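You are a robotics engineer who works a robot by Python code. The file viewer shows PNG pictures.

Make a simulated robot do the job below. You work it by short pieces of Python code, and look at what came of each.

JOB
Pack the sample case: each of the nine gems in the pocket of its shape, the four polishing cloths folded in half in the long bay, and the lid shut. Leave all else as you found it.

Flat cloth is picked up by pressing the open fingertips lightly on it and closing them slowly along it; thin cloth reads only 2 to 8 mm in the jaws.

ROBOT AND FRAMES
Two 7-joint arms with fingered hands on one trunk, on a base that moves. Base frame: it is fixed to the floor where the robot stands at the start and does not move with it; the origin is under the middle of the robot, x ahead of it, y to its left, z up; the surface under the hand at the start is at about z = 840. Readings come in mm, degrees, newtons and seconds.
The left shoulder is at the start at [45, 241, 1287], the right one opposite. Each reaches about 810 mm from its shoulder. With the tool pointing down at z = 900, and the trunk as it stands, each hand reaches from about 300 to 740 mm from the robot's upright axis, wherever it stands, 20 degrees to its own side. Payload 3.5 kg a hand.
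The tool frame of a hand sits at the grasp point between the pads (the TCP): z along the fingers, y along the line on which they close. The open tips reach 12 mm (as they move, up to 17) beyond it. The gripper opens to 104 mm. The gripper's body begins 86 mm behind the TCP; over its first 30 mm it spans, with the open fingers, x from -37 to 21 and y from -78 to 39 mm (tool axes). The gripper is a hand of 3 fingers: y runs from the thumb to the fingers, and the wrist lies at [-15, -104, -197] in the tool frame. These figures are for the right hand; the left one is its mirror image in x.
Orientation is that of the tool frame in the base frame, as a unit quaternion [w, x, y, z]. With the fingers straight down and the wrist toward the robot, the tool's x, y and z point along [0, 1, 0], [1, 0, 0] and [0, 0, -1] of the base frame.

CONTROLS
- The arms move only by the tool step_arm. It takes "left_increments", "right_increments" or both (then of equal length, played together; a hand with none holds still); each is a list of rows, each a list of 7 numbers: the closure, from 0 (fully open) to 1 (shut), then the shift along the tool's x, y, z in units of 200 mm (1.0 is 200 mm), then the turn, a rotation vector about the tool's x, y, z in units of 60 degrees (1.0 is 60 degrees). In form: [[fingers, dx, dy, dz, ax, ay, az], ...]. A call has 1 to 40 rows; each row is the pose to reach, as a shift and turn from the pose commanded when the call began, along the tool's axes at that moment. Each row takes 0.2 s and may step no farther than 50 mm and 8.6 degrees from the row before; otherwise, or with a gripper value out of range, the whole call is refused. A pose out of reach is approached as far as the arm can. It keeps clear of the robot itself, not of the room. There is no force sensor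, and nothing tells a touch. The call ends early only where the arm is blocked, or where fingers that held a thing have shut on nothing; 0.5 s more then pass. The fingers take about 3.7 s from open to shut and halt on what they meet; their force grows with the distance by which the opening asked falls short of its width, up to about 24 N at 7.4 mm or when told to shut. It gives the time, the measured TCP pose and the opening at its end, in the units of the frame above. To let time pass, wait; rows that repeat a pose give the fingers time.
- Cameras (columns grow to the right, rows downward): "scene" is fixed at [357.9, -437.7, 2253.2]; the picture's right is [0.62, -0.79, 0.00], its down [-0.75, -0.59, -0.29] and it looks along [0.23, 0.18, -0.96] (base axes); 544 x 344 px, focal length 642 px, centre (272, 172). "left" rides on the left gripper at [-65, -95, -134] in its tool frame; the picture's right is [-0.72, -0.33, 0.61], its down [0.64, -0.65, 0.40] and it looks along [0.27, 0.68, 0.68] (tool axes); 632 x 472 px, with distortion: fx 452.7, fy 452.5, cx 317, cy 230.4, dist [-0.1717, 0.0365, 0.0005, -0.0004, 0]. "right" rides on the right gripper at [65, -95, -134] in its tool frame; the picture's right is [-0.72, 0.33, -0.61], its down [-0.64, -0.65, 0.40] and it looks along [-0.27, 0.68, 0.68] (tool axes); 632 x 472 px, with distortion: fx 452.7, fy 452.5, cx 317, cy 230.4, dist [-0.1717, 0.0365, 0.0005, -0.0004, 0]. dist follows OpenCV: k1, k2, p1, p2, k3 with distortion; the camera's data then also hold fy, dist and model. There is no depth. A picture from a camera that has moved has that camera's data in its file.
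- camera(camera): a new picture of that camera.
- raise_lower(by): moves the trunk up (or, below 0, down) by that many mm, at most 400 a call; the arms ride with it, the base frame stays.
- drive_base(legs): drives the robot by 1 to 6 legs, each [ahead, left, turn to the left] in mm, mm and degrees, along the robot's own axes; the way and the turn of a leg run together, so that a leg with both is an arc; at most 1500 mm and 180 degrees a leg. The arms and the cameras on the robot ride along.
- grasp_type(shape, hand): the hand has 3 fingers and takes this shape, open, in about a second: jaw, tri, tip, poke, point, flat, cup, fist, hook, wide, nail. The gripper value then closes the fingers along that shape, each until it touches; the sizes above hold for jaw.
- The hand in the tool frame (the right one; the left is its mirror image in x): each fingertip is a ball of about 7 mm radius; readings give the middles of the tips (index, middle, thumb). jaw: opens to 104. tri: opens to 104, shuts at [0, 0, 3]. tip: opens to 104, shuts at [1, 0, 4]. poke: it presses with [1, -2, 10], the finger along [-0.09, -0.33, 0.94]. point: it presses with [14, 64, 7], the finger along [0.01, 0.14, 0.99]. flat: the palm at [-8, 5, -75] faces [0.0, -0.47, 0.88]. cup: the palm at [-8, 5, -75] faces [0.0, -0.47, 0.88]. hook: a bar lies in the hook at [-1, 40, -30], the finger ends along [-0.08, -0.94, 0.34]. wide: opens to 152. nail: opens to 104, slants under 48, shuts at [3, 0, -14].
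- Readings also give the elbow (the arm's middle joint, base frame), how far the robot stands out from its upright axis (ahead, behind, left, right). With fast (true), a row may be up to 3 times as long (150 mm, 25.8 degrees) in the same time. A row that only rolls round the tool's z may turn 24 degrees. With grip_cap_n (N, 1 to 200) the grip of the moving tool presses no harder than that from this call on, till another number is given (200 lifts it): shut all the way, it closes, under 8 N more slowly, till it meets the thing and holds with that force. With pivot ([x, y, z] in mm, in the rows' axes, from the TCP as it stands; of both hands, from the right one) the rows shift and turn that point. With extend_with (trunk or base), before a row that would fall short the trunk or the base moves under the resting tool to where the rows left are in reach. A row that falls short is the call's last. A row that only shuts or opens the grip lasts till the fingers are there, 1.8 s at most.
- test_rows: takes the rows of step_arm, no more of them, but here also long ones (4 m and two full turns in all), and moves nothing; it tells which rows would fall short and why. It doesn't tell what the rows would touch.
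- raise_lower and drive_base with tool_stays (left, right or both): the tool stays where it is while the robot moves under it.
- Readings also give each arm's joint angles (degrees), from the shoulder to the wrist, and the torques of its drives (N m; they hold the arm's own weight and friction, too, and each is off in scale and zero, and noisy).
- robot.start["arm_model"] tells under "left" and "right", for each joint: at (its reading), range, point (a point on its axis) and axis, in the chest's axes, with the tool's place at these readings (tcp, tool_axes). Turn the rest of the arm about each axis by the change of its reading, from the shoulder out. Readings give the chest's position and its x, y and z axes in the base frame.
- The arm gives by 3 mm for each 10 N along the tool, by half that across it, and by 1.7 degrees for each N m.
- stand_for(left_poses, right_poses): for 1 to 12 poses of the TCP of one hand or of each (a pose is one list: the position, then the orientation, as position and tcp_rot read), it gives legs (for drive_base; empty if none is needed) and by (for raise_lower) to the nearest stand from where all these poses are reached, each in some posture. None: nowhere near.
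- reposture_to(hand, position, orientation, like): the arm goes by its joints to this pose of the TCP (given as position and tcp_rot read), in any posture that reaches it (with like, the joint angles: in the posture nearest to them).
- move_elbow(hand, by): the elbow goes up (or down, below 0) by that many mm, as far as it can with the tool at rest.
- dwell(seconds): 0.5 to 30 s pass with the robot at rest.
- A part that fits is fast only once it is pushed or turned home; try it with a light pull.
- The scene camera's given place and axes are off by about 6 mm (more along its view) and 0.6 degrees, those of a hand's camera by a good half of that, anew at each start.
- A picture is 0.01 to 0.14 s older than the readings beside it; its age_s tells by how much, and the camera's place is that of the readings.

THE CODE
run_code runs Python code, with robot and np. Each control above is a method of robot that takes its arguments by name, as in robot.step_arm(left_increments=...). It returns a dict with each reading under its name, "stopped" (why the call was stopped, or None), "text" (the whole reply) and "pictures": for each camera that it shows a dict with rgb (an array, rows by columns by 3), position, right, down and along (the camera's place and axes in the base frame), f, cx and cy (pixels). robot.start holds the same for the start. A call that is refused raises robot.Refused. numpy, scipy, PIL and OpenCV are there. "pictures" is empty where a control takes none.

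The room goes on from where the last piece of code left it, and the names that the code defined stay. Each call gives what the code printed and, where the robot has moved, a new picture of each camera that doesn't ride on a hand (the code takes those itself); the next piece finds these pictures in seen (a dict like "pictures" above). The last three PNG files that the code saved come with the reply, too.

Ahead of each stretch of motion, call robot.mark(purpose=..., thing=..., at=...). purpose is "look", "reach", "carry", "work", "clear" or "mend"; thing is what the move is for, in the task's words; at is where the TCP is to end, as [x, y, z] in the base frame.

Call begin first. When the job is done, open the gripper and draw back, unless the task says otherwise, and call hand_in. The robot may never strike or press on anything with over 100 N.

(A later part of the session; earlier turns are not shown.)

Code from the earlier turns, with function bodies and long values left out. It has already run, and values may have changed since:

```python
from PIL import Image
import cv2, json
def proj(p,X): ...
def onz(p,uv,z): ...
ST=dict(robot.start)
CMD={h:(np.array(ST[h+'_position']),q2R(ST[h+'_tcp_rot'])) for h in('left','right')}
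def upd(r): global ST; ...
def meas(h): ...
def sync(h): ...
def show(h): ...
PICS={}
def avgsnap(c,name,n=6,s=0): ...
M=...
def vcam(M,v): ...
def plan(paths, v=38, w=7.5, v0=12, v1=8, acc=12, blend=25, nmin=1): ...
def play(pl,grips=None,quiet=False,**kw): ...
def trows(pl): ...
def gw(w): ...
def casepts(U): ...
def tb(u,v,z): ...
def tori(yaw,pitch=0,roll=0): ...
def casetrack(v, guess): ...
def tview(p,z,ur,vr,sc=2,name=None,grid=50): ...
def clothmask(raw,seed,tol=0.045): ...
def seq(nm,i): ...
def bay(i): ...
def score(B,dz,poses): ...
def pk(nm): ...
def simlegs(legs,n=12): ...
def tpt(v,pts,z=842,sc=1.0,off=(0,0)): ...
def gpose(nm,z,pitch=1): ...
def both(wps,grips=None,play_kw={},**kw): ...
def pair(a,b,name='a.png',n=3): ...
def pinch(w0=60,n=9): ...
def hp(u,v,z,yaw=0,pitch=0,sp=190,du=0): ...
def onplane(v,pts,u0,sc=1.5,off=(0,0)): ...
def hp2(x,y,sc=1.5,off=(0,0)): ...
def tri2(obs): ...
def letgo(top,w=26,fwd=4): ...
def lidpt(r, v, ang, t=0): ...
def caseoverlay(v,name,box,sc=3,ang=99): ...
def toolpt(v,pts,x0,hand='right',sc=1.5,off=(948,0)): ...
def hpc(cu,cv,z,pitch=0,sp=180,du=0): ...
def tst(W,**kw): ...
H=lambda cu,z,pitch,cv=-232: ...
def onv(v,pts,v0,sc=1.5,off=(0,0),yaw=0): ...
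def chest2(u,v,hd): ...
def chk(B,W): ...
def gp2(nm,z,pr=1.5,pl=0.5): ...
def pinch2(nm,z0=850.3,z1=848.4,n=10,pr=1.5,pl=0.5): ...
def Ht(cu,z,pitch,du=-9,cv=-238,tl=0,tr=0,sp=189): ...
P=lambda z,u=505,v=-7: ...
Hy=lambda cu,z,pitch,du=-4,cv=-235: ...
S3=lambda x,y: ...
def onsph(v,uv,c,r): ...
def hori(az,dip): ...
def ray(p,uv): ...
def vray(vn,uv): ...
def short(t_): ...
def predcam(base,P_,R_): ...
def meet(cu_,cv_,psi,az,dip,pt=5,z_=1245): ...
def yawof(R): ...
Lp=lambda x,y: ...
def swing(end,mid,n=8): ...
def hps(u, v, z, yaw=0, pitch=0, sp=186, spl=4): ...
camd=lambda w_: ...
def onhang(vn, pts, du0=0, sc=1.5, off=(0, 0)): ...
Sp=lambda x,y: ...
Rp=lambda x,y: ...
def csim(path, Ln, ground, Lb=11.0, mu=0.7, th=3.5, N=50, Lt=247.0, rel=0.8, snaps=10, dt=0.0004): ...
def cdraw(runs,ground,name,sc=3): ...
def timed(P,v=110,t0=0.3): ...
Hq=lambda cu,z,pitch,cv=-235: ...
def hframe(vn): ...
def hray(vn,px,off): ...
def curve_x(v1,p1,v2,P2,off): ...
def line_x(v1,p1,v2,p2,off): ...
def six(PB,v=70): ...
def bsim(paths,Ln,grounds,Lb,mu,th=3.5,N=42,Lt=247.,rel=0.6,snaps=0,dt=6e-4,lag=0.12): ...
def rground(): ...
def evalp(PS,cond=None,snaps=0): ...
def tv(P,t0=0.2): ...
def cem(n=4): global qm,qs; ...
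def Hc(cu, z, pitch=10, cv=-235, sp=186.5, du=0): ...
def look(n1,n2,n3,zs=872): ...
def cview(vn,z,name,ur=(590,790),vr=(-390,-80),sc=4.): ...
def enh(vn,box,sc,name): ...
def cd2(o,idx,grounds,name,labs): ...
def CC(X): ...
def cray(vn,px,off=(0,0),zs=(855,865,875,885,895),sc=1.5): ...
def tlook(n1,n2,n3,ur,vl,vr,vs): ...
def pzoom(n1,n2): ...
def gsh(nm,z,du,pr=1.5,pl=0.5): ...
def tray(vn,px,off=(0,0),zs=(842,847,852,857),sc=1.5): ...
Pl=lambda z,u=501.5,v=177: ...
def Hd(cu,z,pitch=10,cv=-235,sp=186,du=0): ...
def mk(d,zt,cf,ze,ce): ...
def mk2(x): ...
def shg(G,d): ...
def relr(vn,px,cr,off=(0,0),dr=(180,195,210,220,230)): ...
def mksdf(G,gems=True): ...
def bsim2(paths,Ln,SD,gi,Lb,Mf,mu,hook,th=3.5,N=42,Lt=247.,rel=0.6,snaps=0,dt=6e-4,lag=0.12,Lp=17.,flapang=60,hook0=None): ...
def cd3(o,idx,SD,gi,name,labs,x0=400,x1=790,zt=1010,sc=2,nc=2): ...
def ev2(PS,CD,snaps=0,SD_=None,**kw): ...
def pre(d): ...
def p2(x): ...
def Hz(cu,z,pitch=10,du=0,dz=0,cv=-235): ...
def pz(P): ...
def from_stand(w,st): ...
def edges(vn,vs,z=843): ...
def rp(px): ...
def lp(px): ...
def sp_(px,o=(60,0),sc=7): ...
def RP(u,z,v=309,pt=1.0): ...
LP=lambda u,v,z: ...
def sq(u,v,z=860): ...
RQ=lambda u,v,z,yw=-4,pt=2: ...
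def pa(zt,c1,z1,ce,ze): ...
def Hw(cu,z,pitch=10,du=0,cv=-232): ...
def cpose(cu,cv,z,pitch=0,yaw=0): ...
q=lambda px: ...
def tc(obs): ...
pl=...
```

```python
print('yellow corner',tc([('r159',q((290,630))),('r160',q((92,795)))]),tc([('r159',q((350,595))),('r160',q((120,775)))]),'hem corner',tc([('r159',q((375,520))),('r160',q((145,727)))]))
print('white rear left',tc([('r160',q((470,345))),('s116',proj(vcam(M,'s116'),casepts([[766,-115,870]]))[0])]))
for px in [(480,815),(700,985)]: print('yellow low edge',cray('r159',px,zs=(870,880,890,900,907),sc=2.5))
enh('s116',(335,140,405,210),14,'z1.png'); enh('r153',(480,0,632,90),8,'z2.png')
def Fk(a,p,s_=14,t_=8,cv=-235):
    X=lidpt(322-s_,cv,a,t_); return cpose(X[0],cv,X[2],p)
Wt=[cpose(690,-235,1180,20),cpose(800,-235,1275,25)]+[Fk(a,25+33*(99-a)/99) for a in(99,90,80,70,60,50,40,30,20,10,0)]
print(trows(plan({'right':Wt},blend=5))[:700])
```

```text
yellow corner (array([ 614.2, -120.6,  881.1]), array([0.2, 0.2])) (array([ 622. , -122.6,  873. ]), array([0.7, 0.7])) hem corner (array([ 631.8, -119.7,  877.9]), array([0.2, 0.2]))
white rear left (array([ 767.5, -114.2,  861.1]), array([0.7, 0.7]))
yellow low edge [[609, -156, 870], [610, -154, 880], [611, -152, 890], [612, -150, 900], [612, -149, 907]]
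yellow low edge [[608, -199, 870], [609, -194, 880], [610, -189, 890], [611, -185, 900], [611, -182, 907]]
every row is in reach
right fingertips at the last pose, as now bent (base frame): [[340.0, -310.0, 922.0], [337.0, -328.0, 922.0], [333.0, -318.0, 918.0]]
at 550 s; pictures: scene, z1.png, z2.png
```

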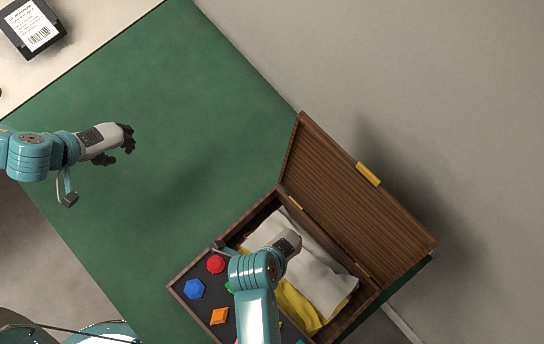

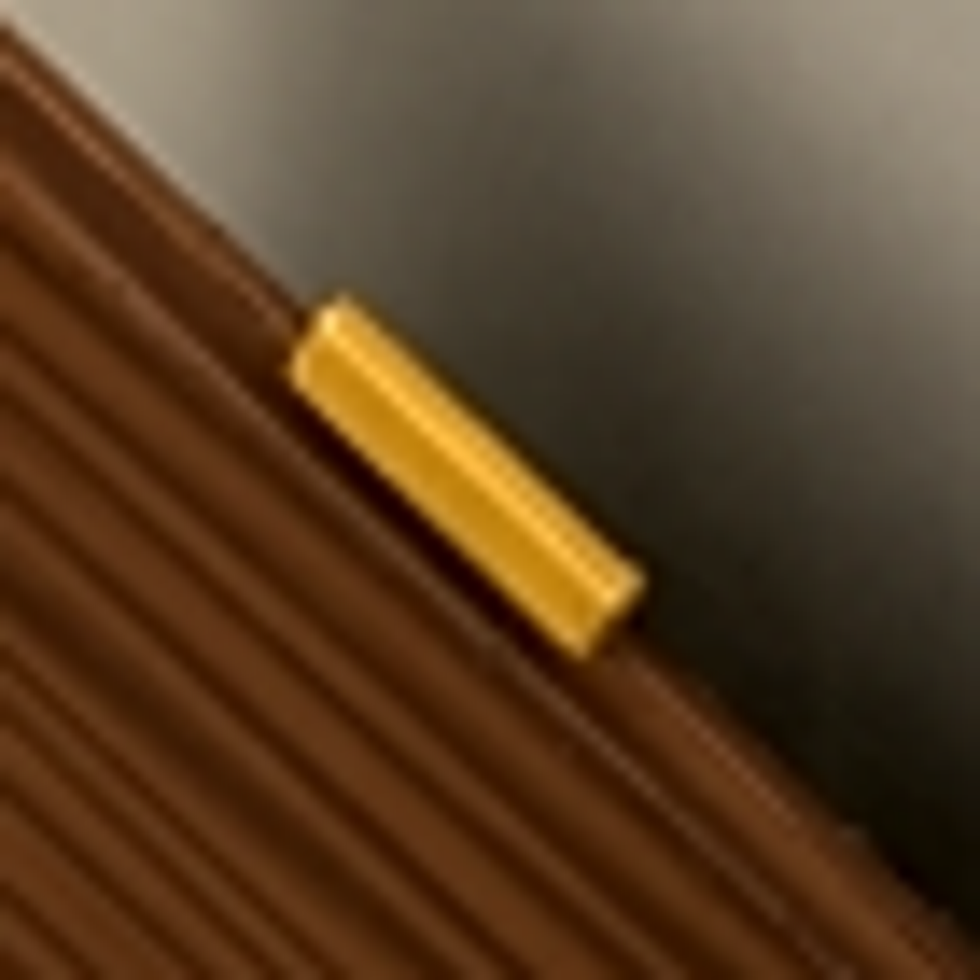

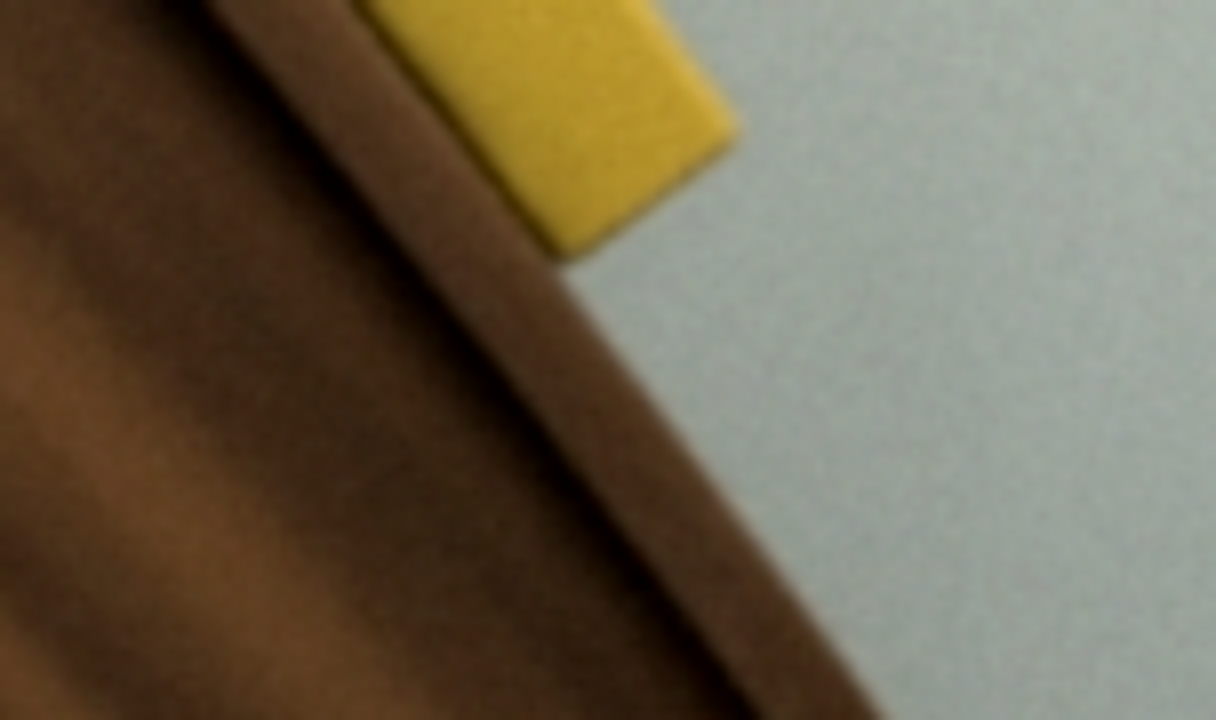

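```python
def lidc(X,a=99):
    a_=np.radians(a); d=np.array([X[0]-782,X[2]-913]); return np.round([d@[-np.cos(a_),np.sin(a_)],X[1],d@[np.sin(a_),np.cos(a_)]],1)
S_=lambda px:sp_(px,(335,140),14); R_=lambda px:sp_(px,(480,0),8)
for nm,a_,b_ in [('base',(565,262),(582,660)),('tip',(735,135),(622,603))]:
    X,e=tc([('r153',R_(a_)),('s116',S_(b_))]); print(nm,X,e,lidc(X))
ps=vcam(M,'s116')
for nm,px in [('tip outer R',(648,580)),('tip inner R',(622,603)),('tip inner L',(318,320)),('base L',(290,370))]:
    print(nm,[lidc(CC(onz(ps,S_(px)[None],float(z)))[0]).tolist() for z in(1230,1240,1250,1260)])
X,e=tc([('r151' if False else 'r128',rp((1888,117))),('r125',rp((1795,134)))]); print('lid corner R',X,e,lidc(X))
X,e=tc([('r127',rp((1848,33))),('s116',sp_((1317,732),(0,0),3))]); print('lid corner R',X,e,lidc(X))
X,e=tc([('l85',lp((58,5))),('s116',sp_((893,343),(0,0),3))]); print('lid corner L',X,e,lidc(X))
# finger joints in the tool frame
def ontool(vn,px,x):
    p_=vcam(M,vn); P,R_=PICS[vn]['cmd']['right']; c0=R_.T@(np.array(p_['position'],float)-P); d=R_.T@ray(p_,rp(px)[None])[0]; return (c0+d*(x-c0[0])/d[0]).round(0)[1:]
print('w21',[ontool('r155',a,x) for a,x in[((1424,362),13),((1488,298),14),((1378,543),9),((1408,418),6)]])
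print('w44',[ontool('r140',a,x) for a,x in[((1437,335),13),((1497,278),14),((1363,583),9),((1418,392),6)]])
caseoverlay('s116','z1.png',(150,90,460,344),5)
```

```text
base [ 831.1 -262.  1230.1] [0.3 0.3] [ 320.9 -262.    -1.1]
tip [ 834.3 -262.1 1246.1] [0. 0.] [ 337.2 -262.1   -0.5]
tip outer R [[322.8, -261.0, 11.4], [332.1, -261.8, 6.6], [341.5, -262.6, 1.8], [350.9, -263.5, -3.0]]
tip inner R [[322.1, -260.7, 7.2], [331.5, -261.6, 2.4], [340.8, -262.4, -2.3], [350.2, -263.3, -7.1]]
tip inner L [[322.1, -211.4, 7.0], [331.4, -212.7, 2.3], [340.8, -214.1, -2.5], [350.2, -215.4, -7.2]]
base L [[321.0, -213.4, 0.2], [330.4, -214.7, -4.5], [339.7, -216.0, -9.2], [349.1, -217.3, -13.9]]
lid corner R [ 824.4 -397.1 1229.7] [0.1 0.1] [ 319.4 -397.1   -7.7]
lid corner R [ 833.5 -398.7 1228. ] [1.1 1.1] [ 319.2 -398.7    1.6]
lid corner L [ 827.5  -82.8 1236.4] [1.3 1.3] [326.5 -82.8  -5.7]
w21 [array([31., -3.]), array([ 42., -26.]), array([-29., -14.]), array([20.,  7.])]
w44 [array([44., -5.]), array([ 52., -29.]), array([-38., -18.]), array([32.,  6.])]
at 550 s; pictures: z1.png
```

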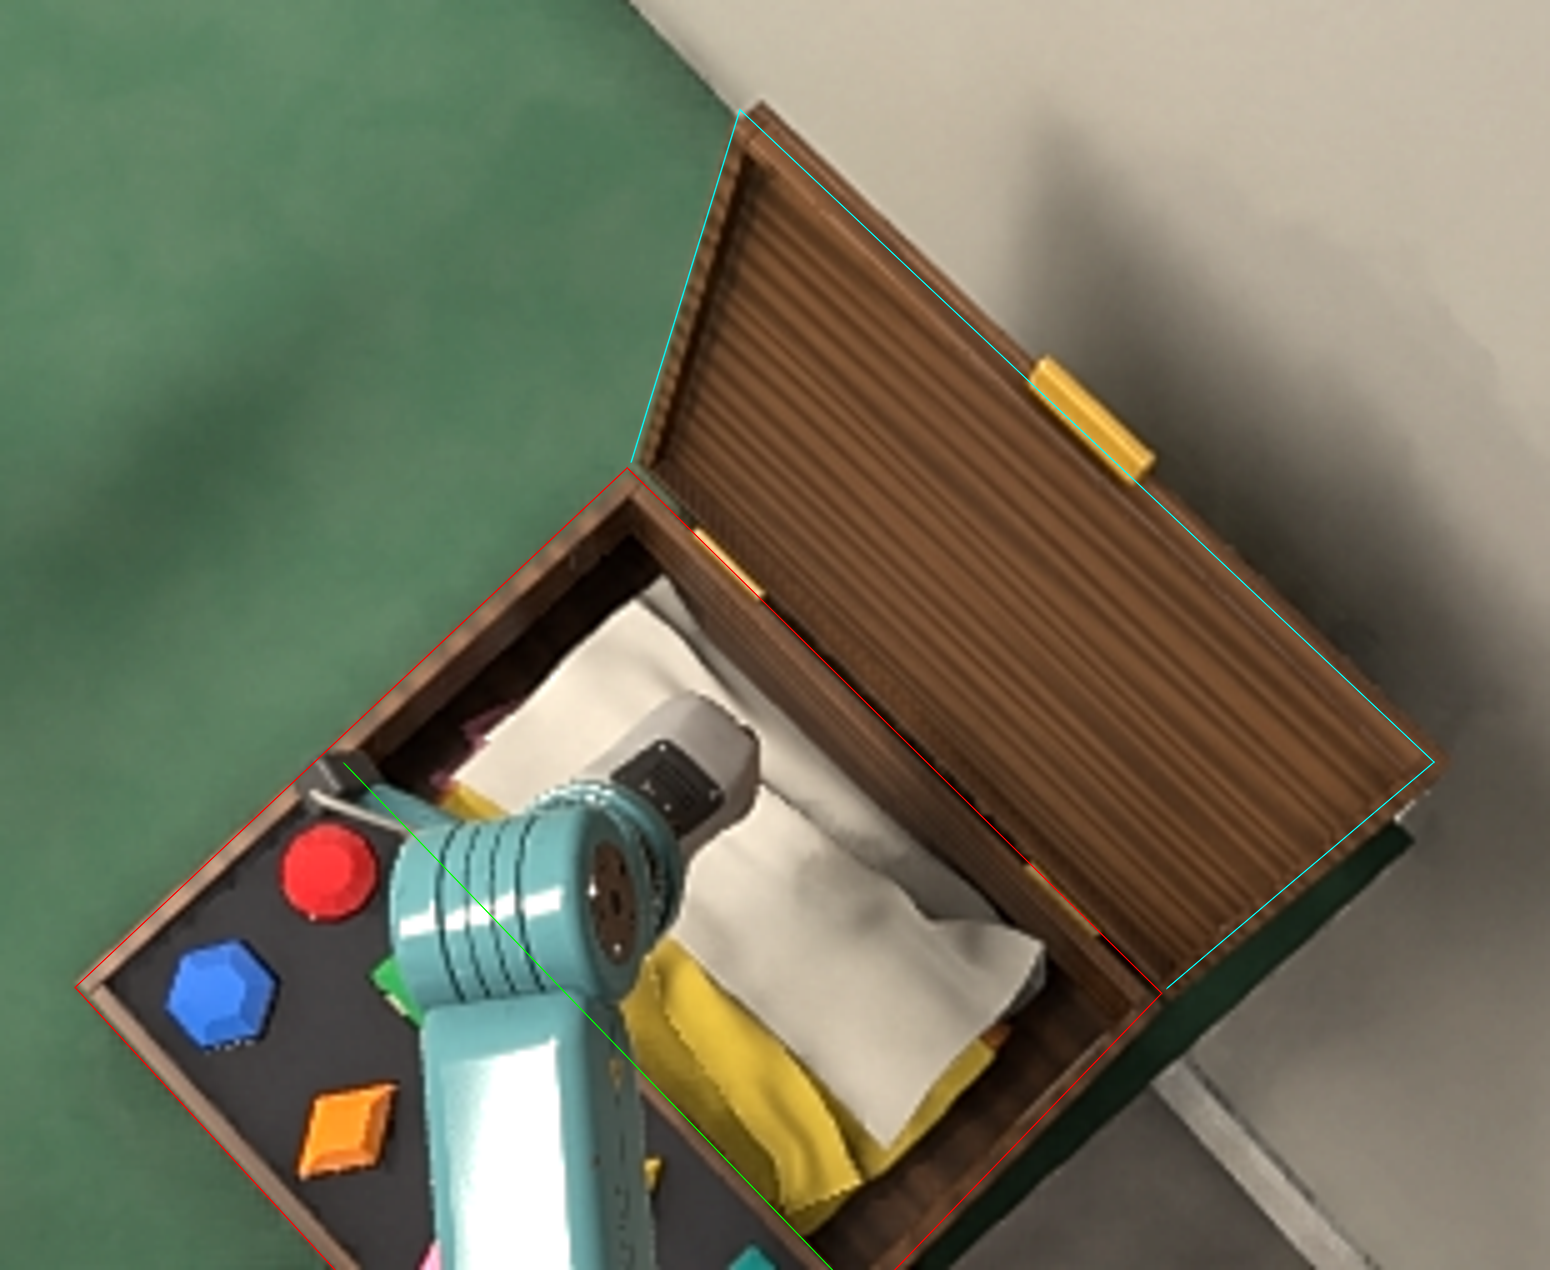

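```python
def FkT(a,p,rT,tT,W,back=0,cv=-236):
    # pose that puts the thumb's ball at (rT,tT) of the lid standing at angle a; W: distance of the balls
    X=np.array(lidpt(rT,cv,a,tT)); pr_=np.radians(p); y_=np.array([np.cos(pr_),0,np.sin(pr_)]); z_=np.array([np.sin(pr_),0,-np.cos(pr_)])
    X=X+y_*(W/2+0.4)-z_*(3+back); return cpose(X[0],cv,X[2],p)
E0=FkT(99,23,317,-10.5,27); print(CC(E0[0]))
Wl=[cpose(700,-225,1150,8),cpose(770,-236,1272,21),FkT(99,23,317,-10.5,27,back=42)]
robot.mark(purpose='reach',thing='lid (its tab)',at=[float(x) for x in E0[0]])
pl=plan({'right':Wl},v=42,v0=14,v1=8,acc=12,blend=35); t=trows(plan({'right':Wl+[E0]})); print(t[:60])
if 'short' not in t:
    play(pl,{'right':gw(30)},quiet=True); print(ST['right_gripper_width'],ST['right_fingertips'],CC(np.array(ST['right_position'])))
    avgsnap('right','r161',3); avgsnap('scene','s117',6)
    p_=vcam(M,'r161'); im=np.array(Image.fromarray(np.array(p_['rgb']).astype(np.uint8)).resize((1580,1180),Image.BICUBIC))
    for L in ([lidpt(321,-212,99,-.8),lidpt(337,-212,99,-.8),lidpt(337,-262,99,-.8),lidpt(321,-262,99,-.8)],[lidpt(337,-212,99,4),lidpt(337,-262,99,4)],[lidpt(321,v_,99,-.8) for v_ in range(-100,-330,-10)],[lidpt(321,v_,99,15) for v_ in range(-100,-330,-10)]):
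        cv2.polylines(im,[(((proj(p_,casepts(L))+.5)*2.5-.5)*8).round().astype(np.int32)],False,(0,255,255),1,cv2.LINE_AA,3)
    Image.fromarray(im).save('a.png'); cview('s117',885,'z1.png',ur=(450,790),vr=(-400,-70),sc=3)
```

```text
[[ 832.84 -236.   1235.93]]
every row is in reach
right fingertips at the last pose, as 
31.4 [[5.7, 22.0, 4.2], [-10.7, 22.3, 4.5], [0.4, -22.8, 3.3]] [[ 816.62 -236.21 1274.7 ]]
at 553 s; pictures: scene, a.png, z1.png
```

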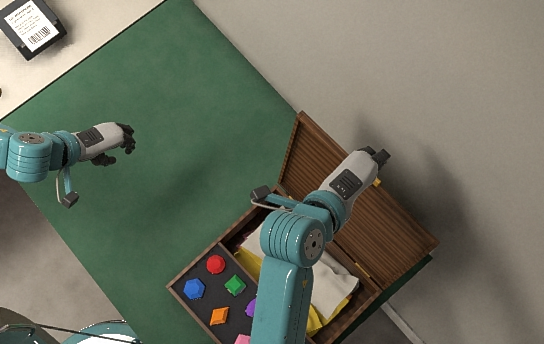

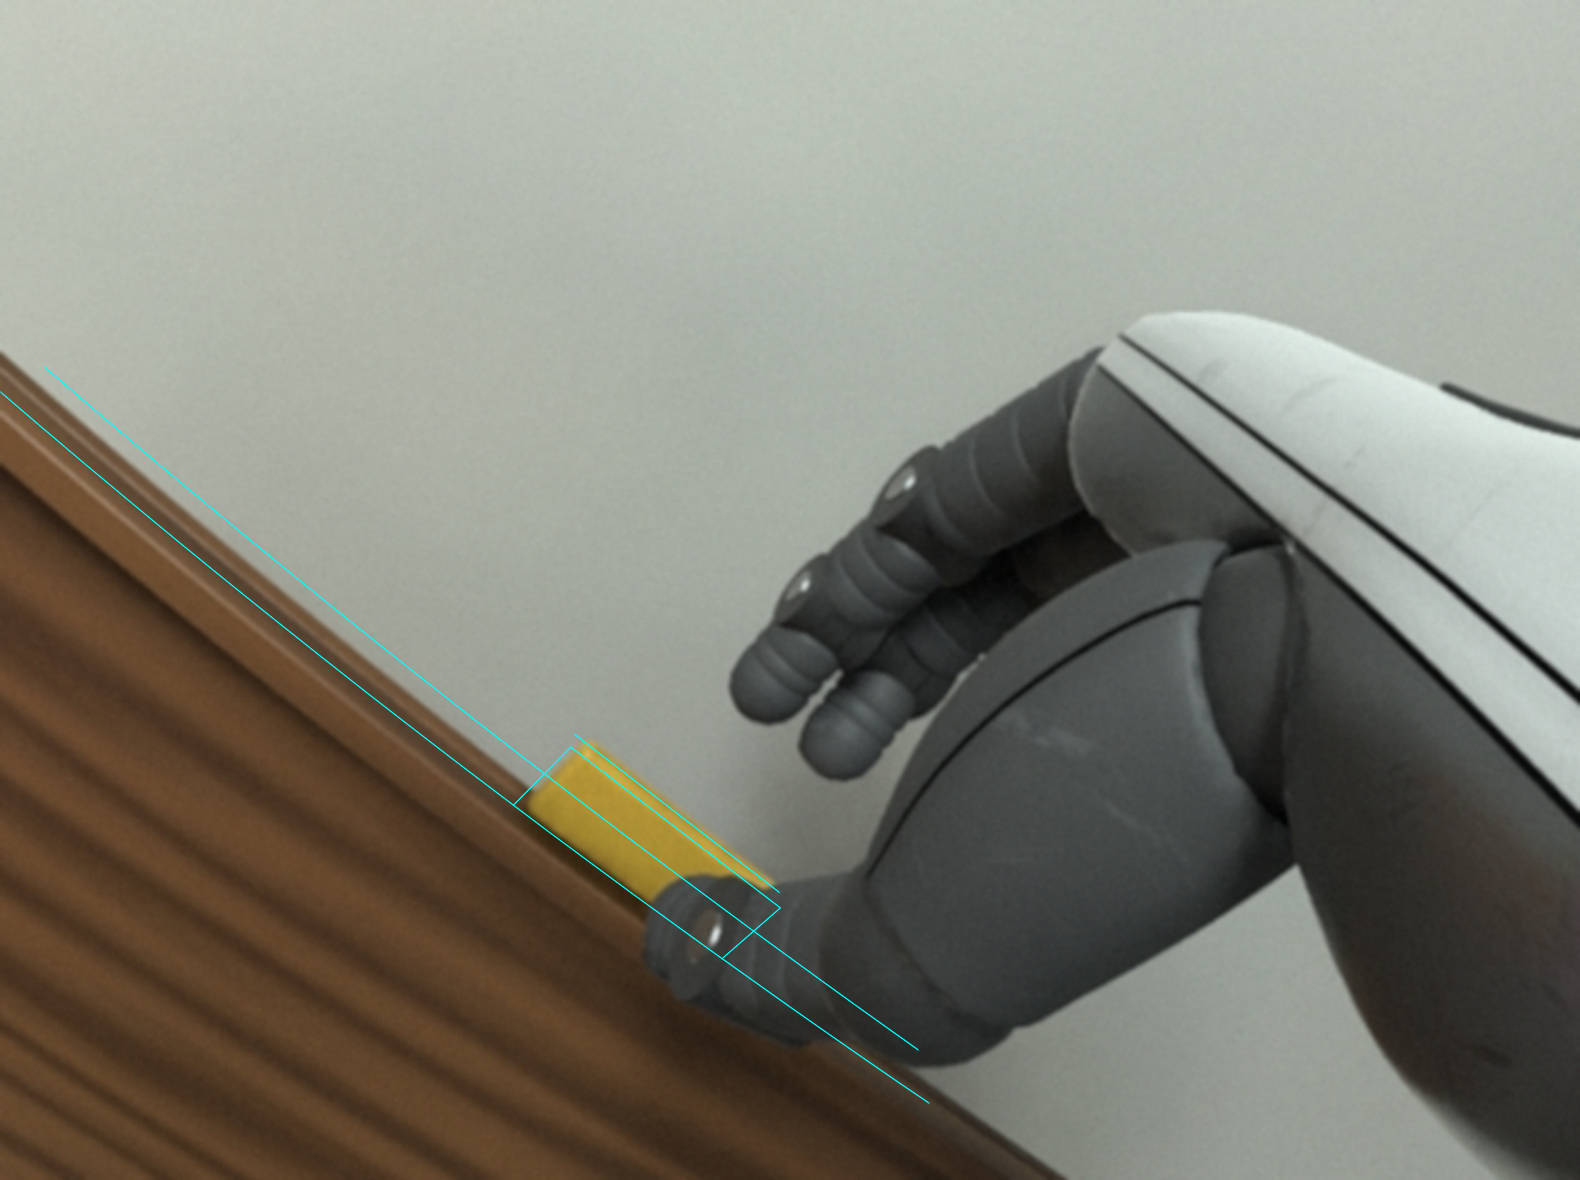

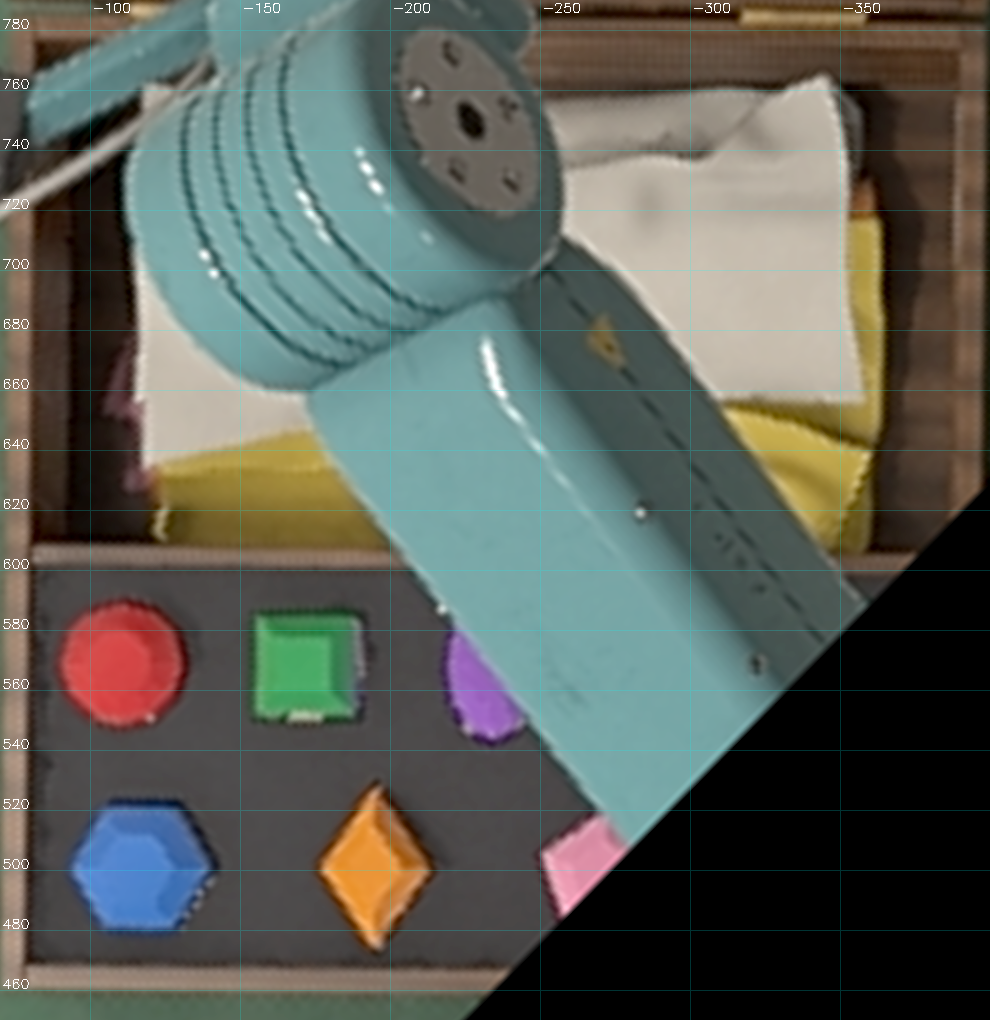

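```python
p_=vcam(M,'r161')
def onr(px,r0):
    c0=lidc(CC(np.array(p_['position'],float))[0]); X=lidc(CC(np.array(p_['position'],float)+200*ray(p_,q(px)[None])[0]/np.linalg.norm(ray(p_,q(px)[None])[0]))[0]); return (c0+(X-c0)*(r0-c0[0])/(X[0]-c0[0])).round(1)
for nm,px in [('front edge',(400,730)),('front edge',(560,858)),('front edge',(640,918)),('back edge',(400,693)),('back edge',(525,790)),('tab base',(531,806)),('tab base',(645,893))]: print(nm,onr(px,321),onr(px,323))
for nm,px in [('tab tip in',(583,750)),('tab tip out',(595,738)),('tab tip out',(772,882))]: print(nm,onr(px,337),onr(px,339))
print(lidc(tc([('r161',q((583,750))),('s116',S_((318,320)))])[0]),lidc(tc([('r161',q((531,806))),('s116',S_((290,370)))])[0]))
avgsnap('left','l115',2); Image.fromarray(np.hstack([np.array(PICS['r127']['rgb']),np.array(PICS['r153']['rgb'])]).astype(np.uint8)).save('z2.png')
cview('s115',912,'z1.png',ur=(450,620),vr=(-400,-70),sc=3)
```

```text
front edge [ 321.  -188.    -3.8] [ 323.  -187.7   -7. ]
front edge [ 321.  -223.7   -5.6] [ 323.  -222.6   -8.8]
front edge [ 321.  -242.2   -6. ] [ 323.  -240.8   -9.2]
back edge [ 321.  -184.8    5.9] [ 323.  -184.4    2.5]
back edge [ 321.  -213.3    5.7] [ 323.  -212.5    2.3]
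tab base [ 321.  -215.4    2.6] [ 323.  -214.5   -0.8]
tab base [ 321.  -242.6    2. ] [ 323.  -241.2   -1.4]
tab tip in [ 337.  -214.6    1.3] [ 339.  -213.6   -2.7]
tab tip out [ 337.  -216.3    7.8] [ 339.  -215.2    3.8]
tab tip out [ 337.  -260.2    5.5] [ 339.  -258.1    1.5]
[ 338.3 -213.8   -1.3] [ 323.5 -214.    -1.3]
at 553 s; pictures: z2.png, z1.png
```

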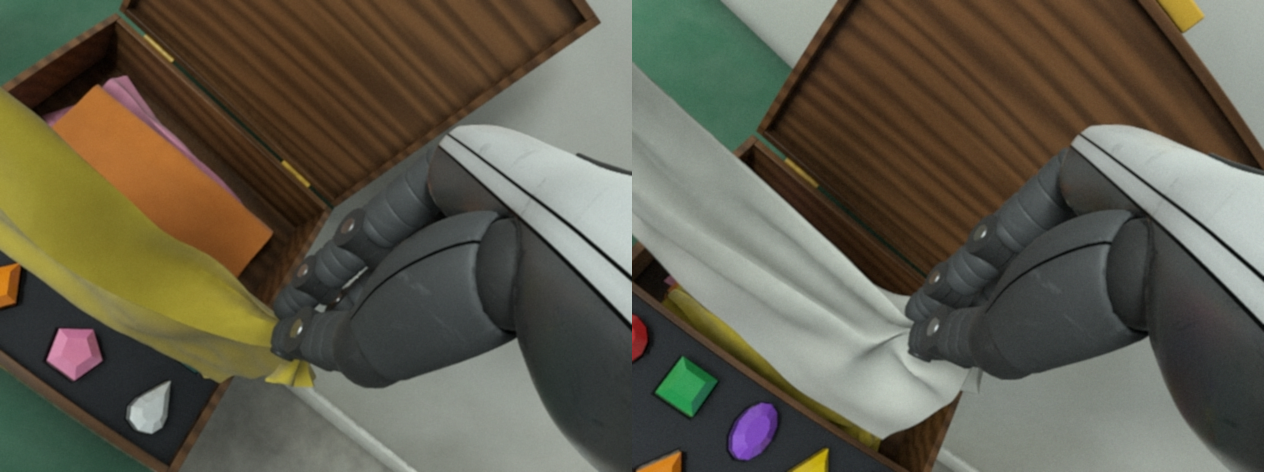

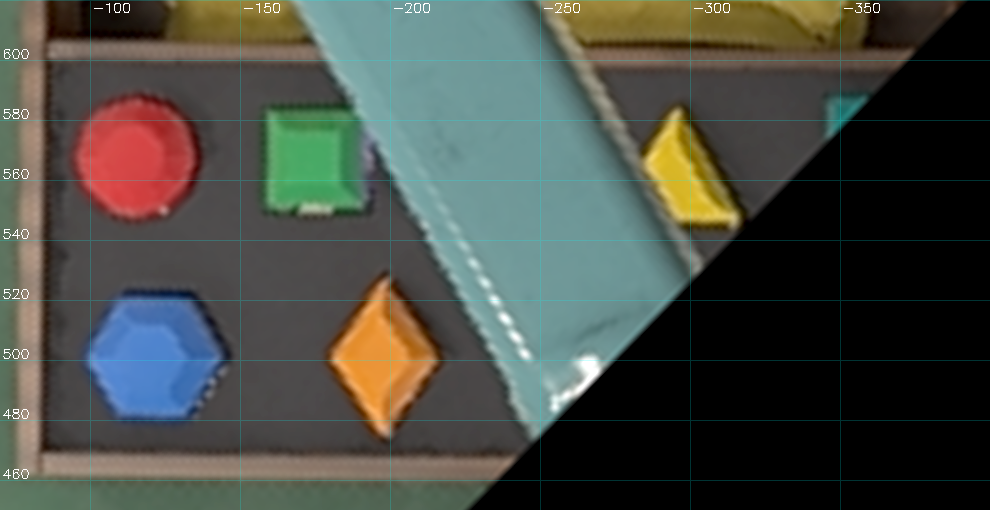

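```python
A0=97.9   # true opening angle; lid frame: rim face t=0, tab t=6..11.5, top t=15, edge r=322.5, tab to r=338.5
def camat(pose):
    P,R_=pose; p0=dict(vcam(M,'r161')); P0,R0_=PICS['r161']['cmd']['right']; D=R_@R0_.T
    p0['position']=P+D@(np.array(p0['position'],float)-P0)
    for k_ in('right','down','along'): p0[k_]=D@np.array(p0[k_],float)
    return p0
for a,p in[(45,36),(30,42),(20,46),(12,50),(6,54)]:
    print(a,proj(camat(FkT(a,p,331,-2,30)),casepts([[500,-350,914],[567,-355,914],[500,-270,914]])).round().tolist())
# phase 1: thumb on the rim face, fingers behind the tab
ph1=[(A0,23,318,-9.5),(90,24,319.5,-9.3),(82,25,322,-9),(74,27,325,-8),(66,29,328,-6),(60,31,330,-4)]
for a,p,rT,tT in ph1:
    d=np.radians(p-(90-a)); print(a,'delta %.0f'%np.degrees(d),'finger',np.round([rT+32*np.sin(d),tT+32*np.cos(d)],1))
```

```text
45 [[-10000.0, -10000.0], [189.0, 652.0], [-10000.0, -10000.0]]
30 [[248.0, 660.0], [250.0, 564.0], [123.0, 609.0]]
20 [[305.0, 585.0], [292.0, 506.0], [186.0, 527.0]]
12 [[352.0, 527.0], [325.0, 463.0], [238.0, 462.0]]
6 [[386.0, 483.0], [349.0, 432.0], [278.0, 412.0]]
97.9 delta 31 finger [334.4  18. ]
90 delta 24 finger [332.5  19.9]
82 delta 17 finger [331.4  21.6]
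74 delta 11 finger [331.1  23.4]
66 delta 5 finger [330.8  25.9]
60 delta 1 finger [330.6  28. ]
at 553 s; pictures: none, as the robot has not moved
```

```python
def camatL(pose):
    P,R_=pose; p0=dict(vcam(M,'l115')); P0,R0_=PICS['l115']['cmd']['left']; D=R_@R0_.T
    p0['position']=P+D@(np.array(p0['position'],float)-P0)
    for k_ in('right','down','along'): p0[k_]=D@np.array(p0[k_],float)
    return p0
Tg=casepts([[500,-350,914],[567,-355,914]])
for yw in(-40,-50,-60,-70): print(yw,proj(camatL((tb(450,70,1060),tori(yw,10))),Tg).round().tolist())
E1=FkT(A0,23,316,-10,33.5); print(CC(E1[0]))
```

```text
-40 [[628.0, -41.0], [561.0, -20.0]]
-50 [[554.0, -17.0], [496.0, 7.0]]
-60 [[490.0, 11.0], [439.0, 38.0]]
-70 [[434.0, 42.0], [388.0, 73.0]]
[[ 830.14 -236.   1236.84]]
at 553 s; pictures: none, as the robot has not moved
```

```python
Ll=(tb(450,70,1060),tori(-55,25)); print(proj(camatL(Ll),Tg).round().tolist())
pl=plan({'right':[E1],'left':[Ll]},v=34,w=8.2,v0=22,v1=14,acc=12); n=len(pl['right']); t=trows(pl); print(n,t[:120])
robot.mark(purpose='reach',thing='lid (its tab); left camera checks the gems',at=[float(x) for x in E1[0]])
if 'short' not in t:
    gg=np.r_[np.full(n-2,gw(30)),gw(19.5),gw(19.5)]
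    play(pl,{'right':gg},quiet=True); print(ST['right_gripper_width'],ST['right_fingertips'],CC(np.array(ST['right_position'])))
    pair('r162','l116',n=4); cview('l116',912,'z1.png',ur=(450,790),vr=(-400,-70),sc=3)
```

```text
[[577.0, 63.0], [524.0, 91.0]]
9 every row is in reach
left fingertips at the last pose, as now bent (base frame): [[455.0, -41.0, 1064.0], [472.0, -34.0
21.1 [[6.6, 15.0, 4.2], [-10.6, 15.8, 4.3], [0.4, -15.6, 2.6]] [[ 830.22 -235.99 1236.7 ]]
at 555 s; pictures: scene, a.png, z1.png
```

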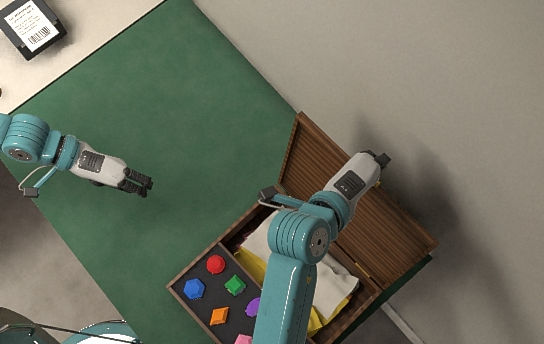

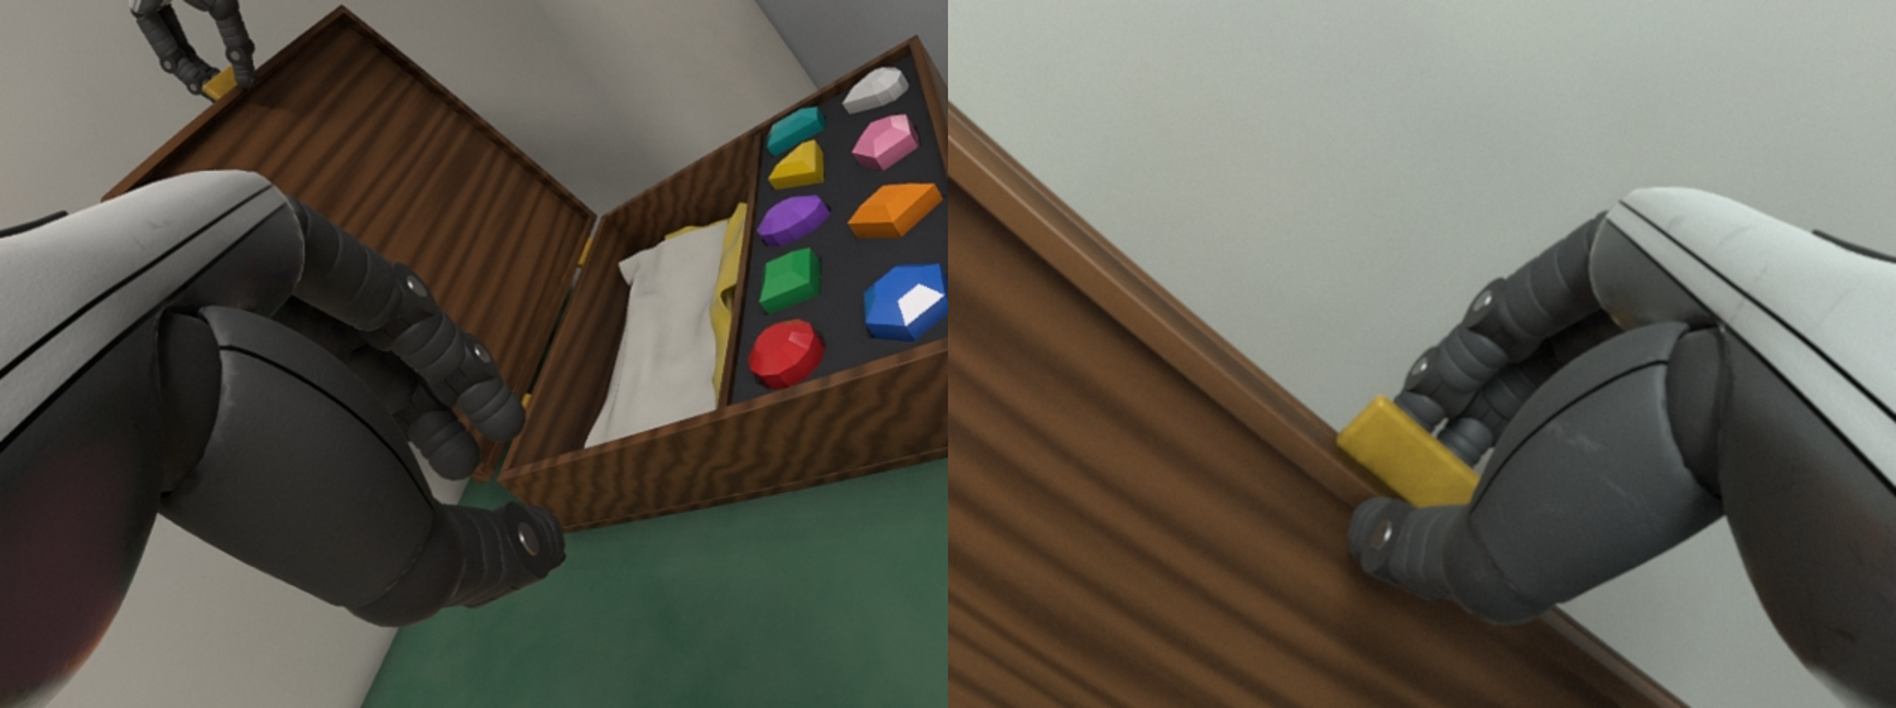

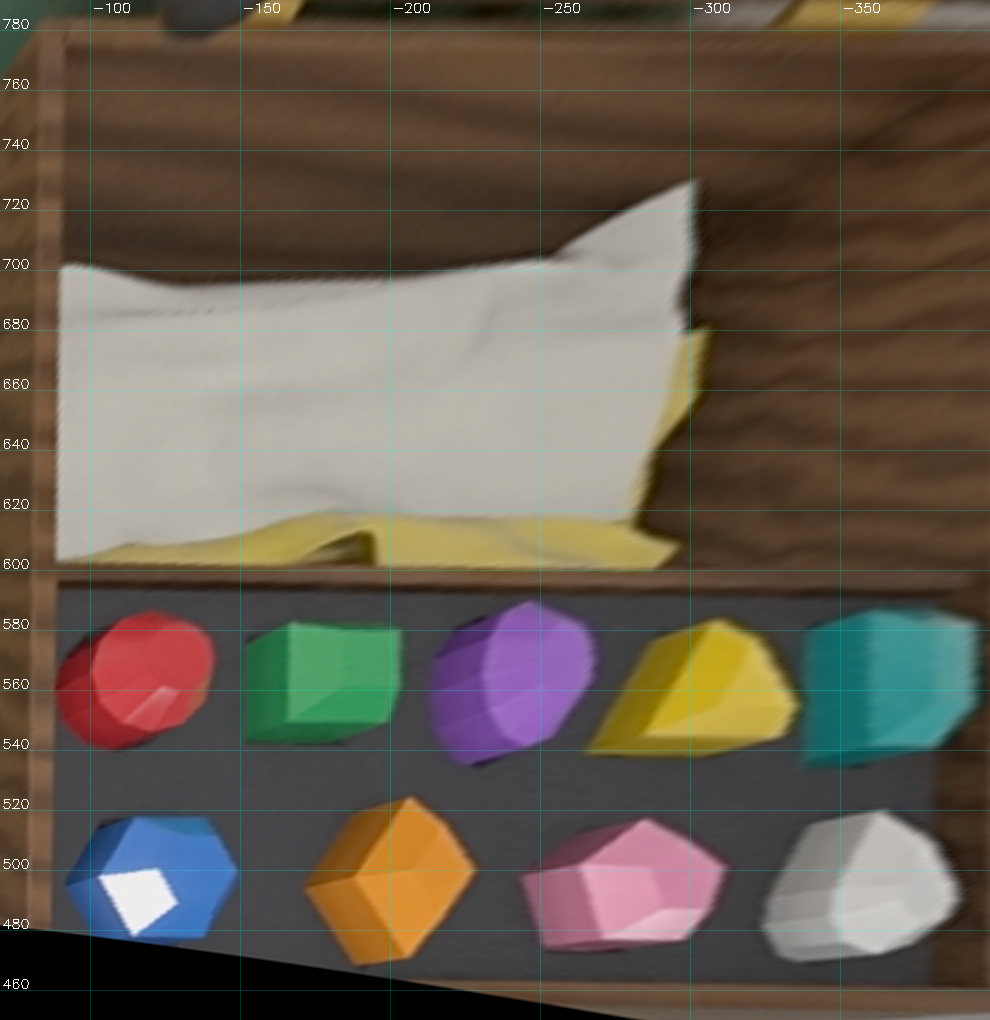

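```python
KF=np.array([(A0,23,316,-10),(90,24,318,-10),(82,25,320.5,-10),(74,27,323,-9.5),(66,29,327,-7.5),(58,31,330.5,-4.5),(45,36,331.5,-3),(30,43,331.5,-3),(15,51,331.5,-3),(0,58,331.5,-3),(-5,58,331.5,-3)])[::-1]
def LA(a,W=32): return FkT(a,*[np.interp(a,KF[:,0],KF[:,j]) for j in(1,2,3)],W)
As=[97,95,92,88,84,80,77,75]
pl={'right':[LA(a) for a in As]}; t=trows(pl); print(t[:60])
robot.mark(purpose='work',thing='lid',at=[float(x) for x in LA(0)[0]])
play(pl,quiet=True); print(ST['right_gripper_width'],ST['right_fingertips'],CC(np.array(ST['right_position'])),CC(CMD['right'][0]))
pair('r163','l117',n=3); avgsnap('scene','s118',3); caseoverlay('s118','z1.png',(150,90,460,344),4,ang=75)
```

```text
every row is in reach
right fingertips at the last pose, as 
21.1 [[6.1, 17.3, 4.1], [-11.5, 17.3, 3.6], [0.6, -18.8, 3.0]] [[ 702.36 -236.16 1231.9 ]] [[ 702.54 -236.   1232.28]]
at 557 s; pictures: scene, a.png, z1.png
```

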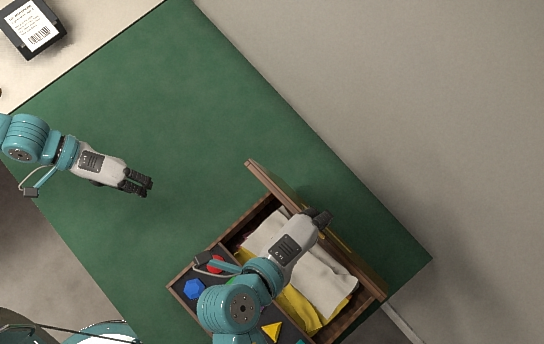

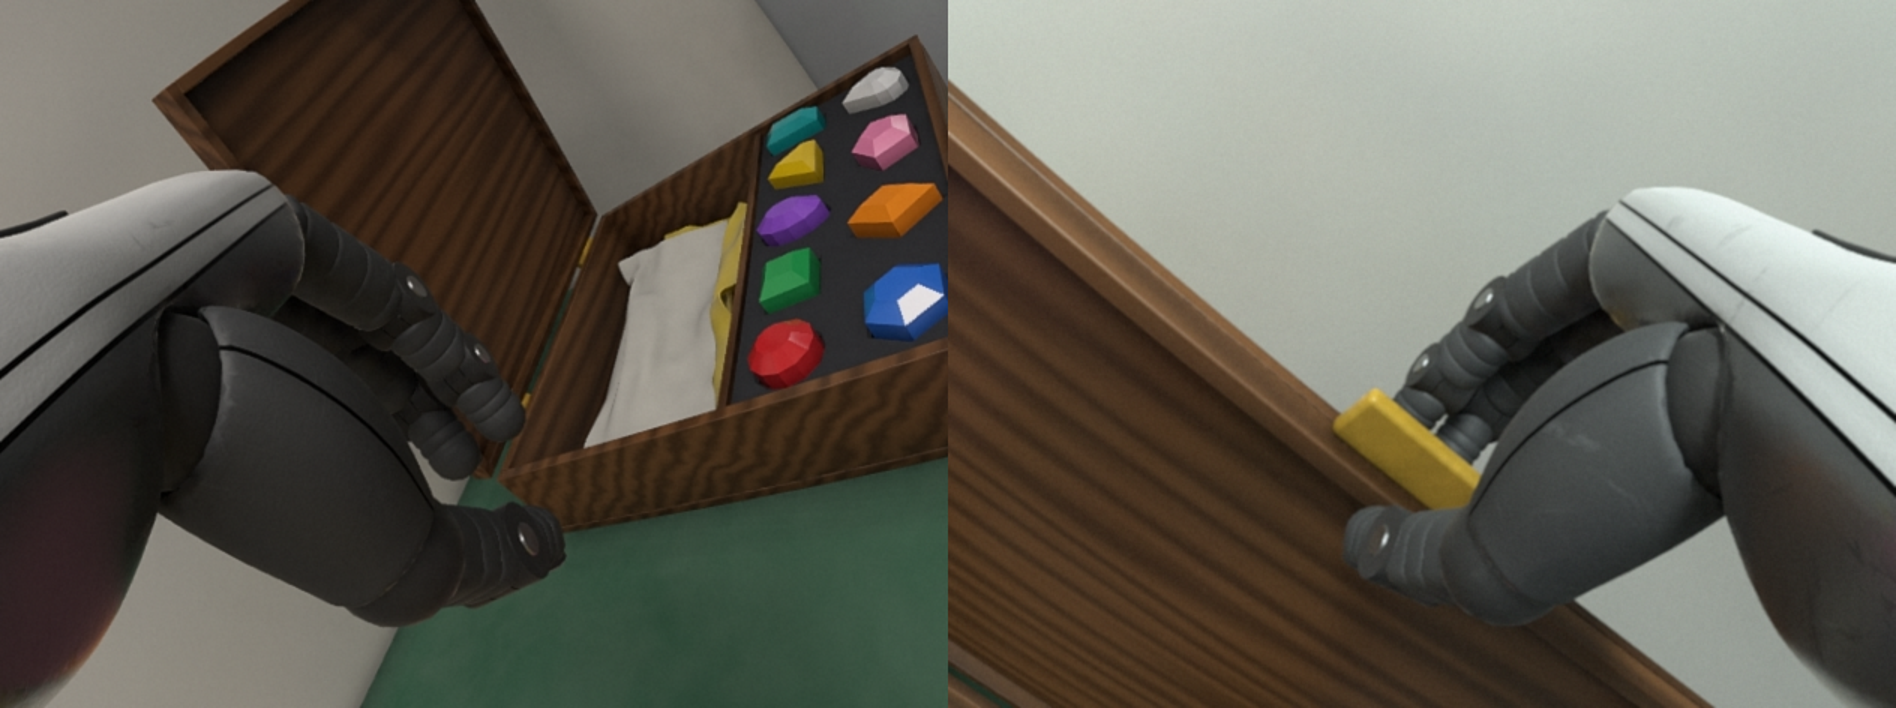

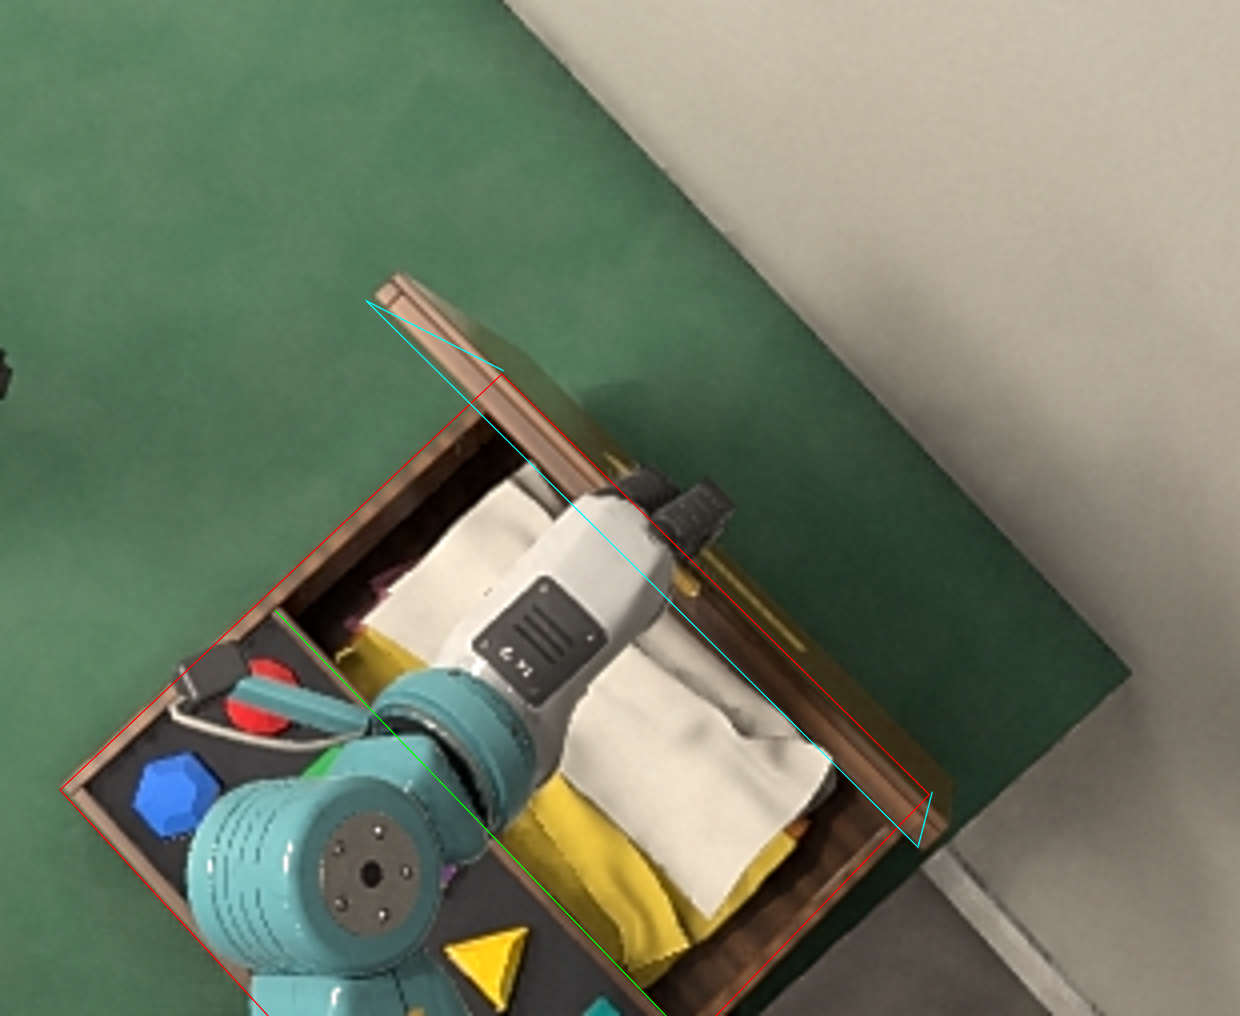

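```python
def FkF(a,p,rF,tF,W,cv=-236):
    X=np.array(lidpt(rF,cv,a,tF)); pr_=np.radians(p); y_=np.array([np.cos(pr_),0,np.sin(pr_)]); z_=np.array([np.sin(pr_),0,-np.cos(pr_)])
    X=X-y_*(W/2-0.6)-z_*4; return cpose(X[0],cv,X[2],p)
# where the finger ball is now, in the lid frame
Pn,Rn=meas('right'); Fn=CC(Pn+Rn@np.array([0,17.3,3.9]))[0]; print('finger now',lidc(Fn,76.2))
KP=np.array([(76,27),(60,31),(45,41),(30,52),(15,63),(0,73),(-5,73)])[::-1]
def LB(a,W): return FkF(a,np.interp(a,KP[:,0],KP[:,1]),330.5,18.7,W)
As=[74,70,65,59,53,47,41,35,29,23,18,14,11]; Ws=[36,36,36,36,33,30,27,27,27,27,27,27,27]
pl={'right':[LB(a,W_) for a,W_ in zip(As,Ws)]}
t=trows({'right':pl['right']+[LB(a,27) for a in(7,4,1,-1.5)]}); print(t[:400])
```

```text
finger now [ 328.7 -236.2   16.5]
right hand would fall short: row 7, 8, 9, 10, 11, 12 (row 7: joint 4 at its end (1 is at the shoulder); short by 26.0 mm and 3.0 degrees; another posture of the arm reaches the last pose; with extend_with the robot looks for a place from which the rows are in reach)
right fingertips at the last pose, as now bent (base frame): [[313.0, -308.0, 928.0], [311.0, -325.0, 928.0], [301.0, -312.0, 894.0]]
at 557 s; pictures: scene
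```

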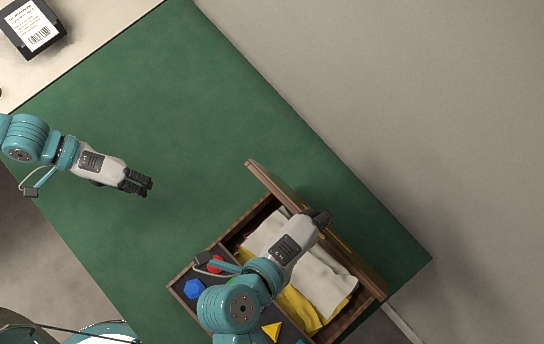

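```python
keep=CMD['right']
r=upd(robot.raise_lower(by=90,tool_stays='right')); print(r['stopped'],ST['chest position']); sync('left'); sync('right')
print(CC(np.array(ST['right_position'])),CC(keep[0]),ST['right_fingertips']); show('right')
t=trows({'right':pl['right']+[LB(a,27) for a in(7,4,1,-1.5)]}); print(t[:400])
pair('r164','l118',n=2)
```

```text
None [-5.9, -103.1, 1378.8]
[[ 703.04 -235.96 1231.3 ]] [[ 702.54 -236.   1232.28]] [[6.1, 17.3, 4.1], [-11.5, 17.3, 3.6], [0.6, -18.8, 3.0]]
right t=559.4 pos [ 561.3 -349.6 1231.3] yaw -8.4 z-axis [ 44.1  -6.4 -89.5] w 21.1 q [ 78.  33. -75. 100.  23. -68.  67.] stopped: None
every row is in reach
right fingertips at the last pose, as now bent (base frame): [[314.0, -310.0, 927.0], [312.0, -327.0, 927.0], [302.0, -314.0, 894.0]]
at 559 s; pictures: scene, a.png
```

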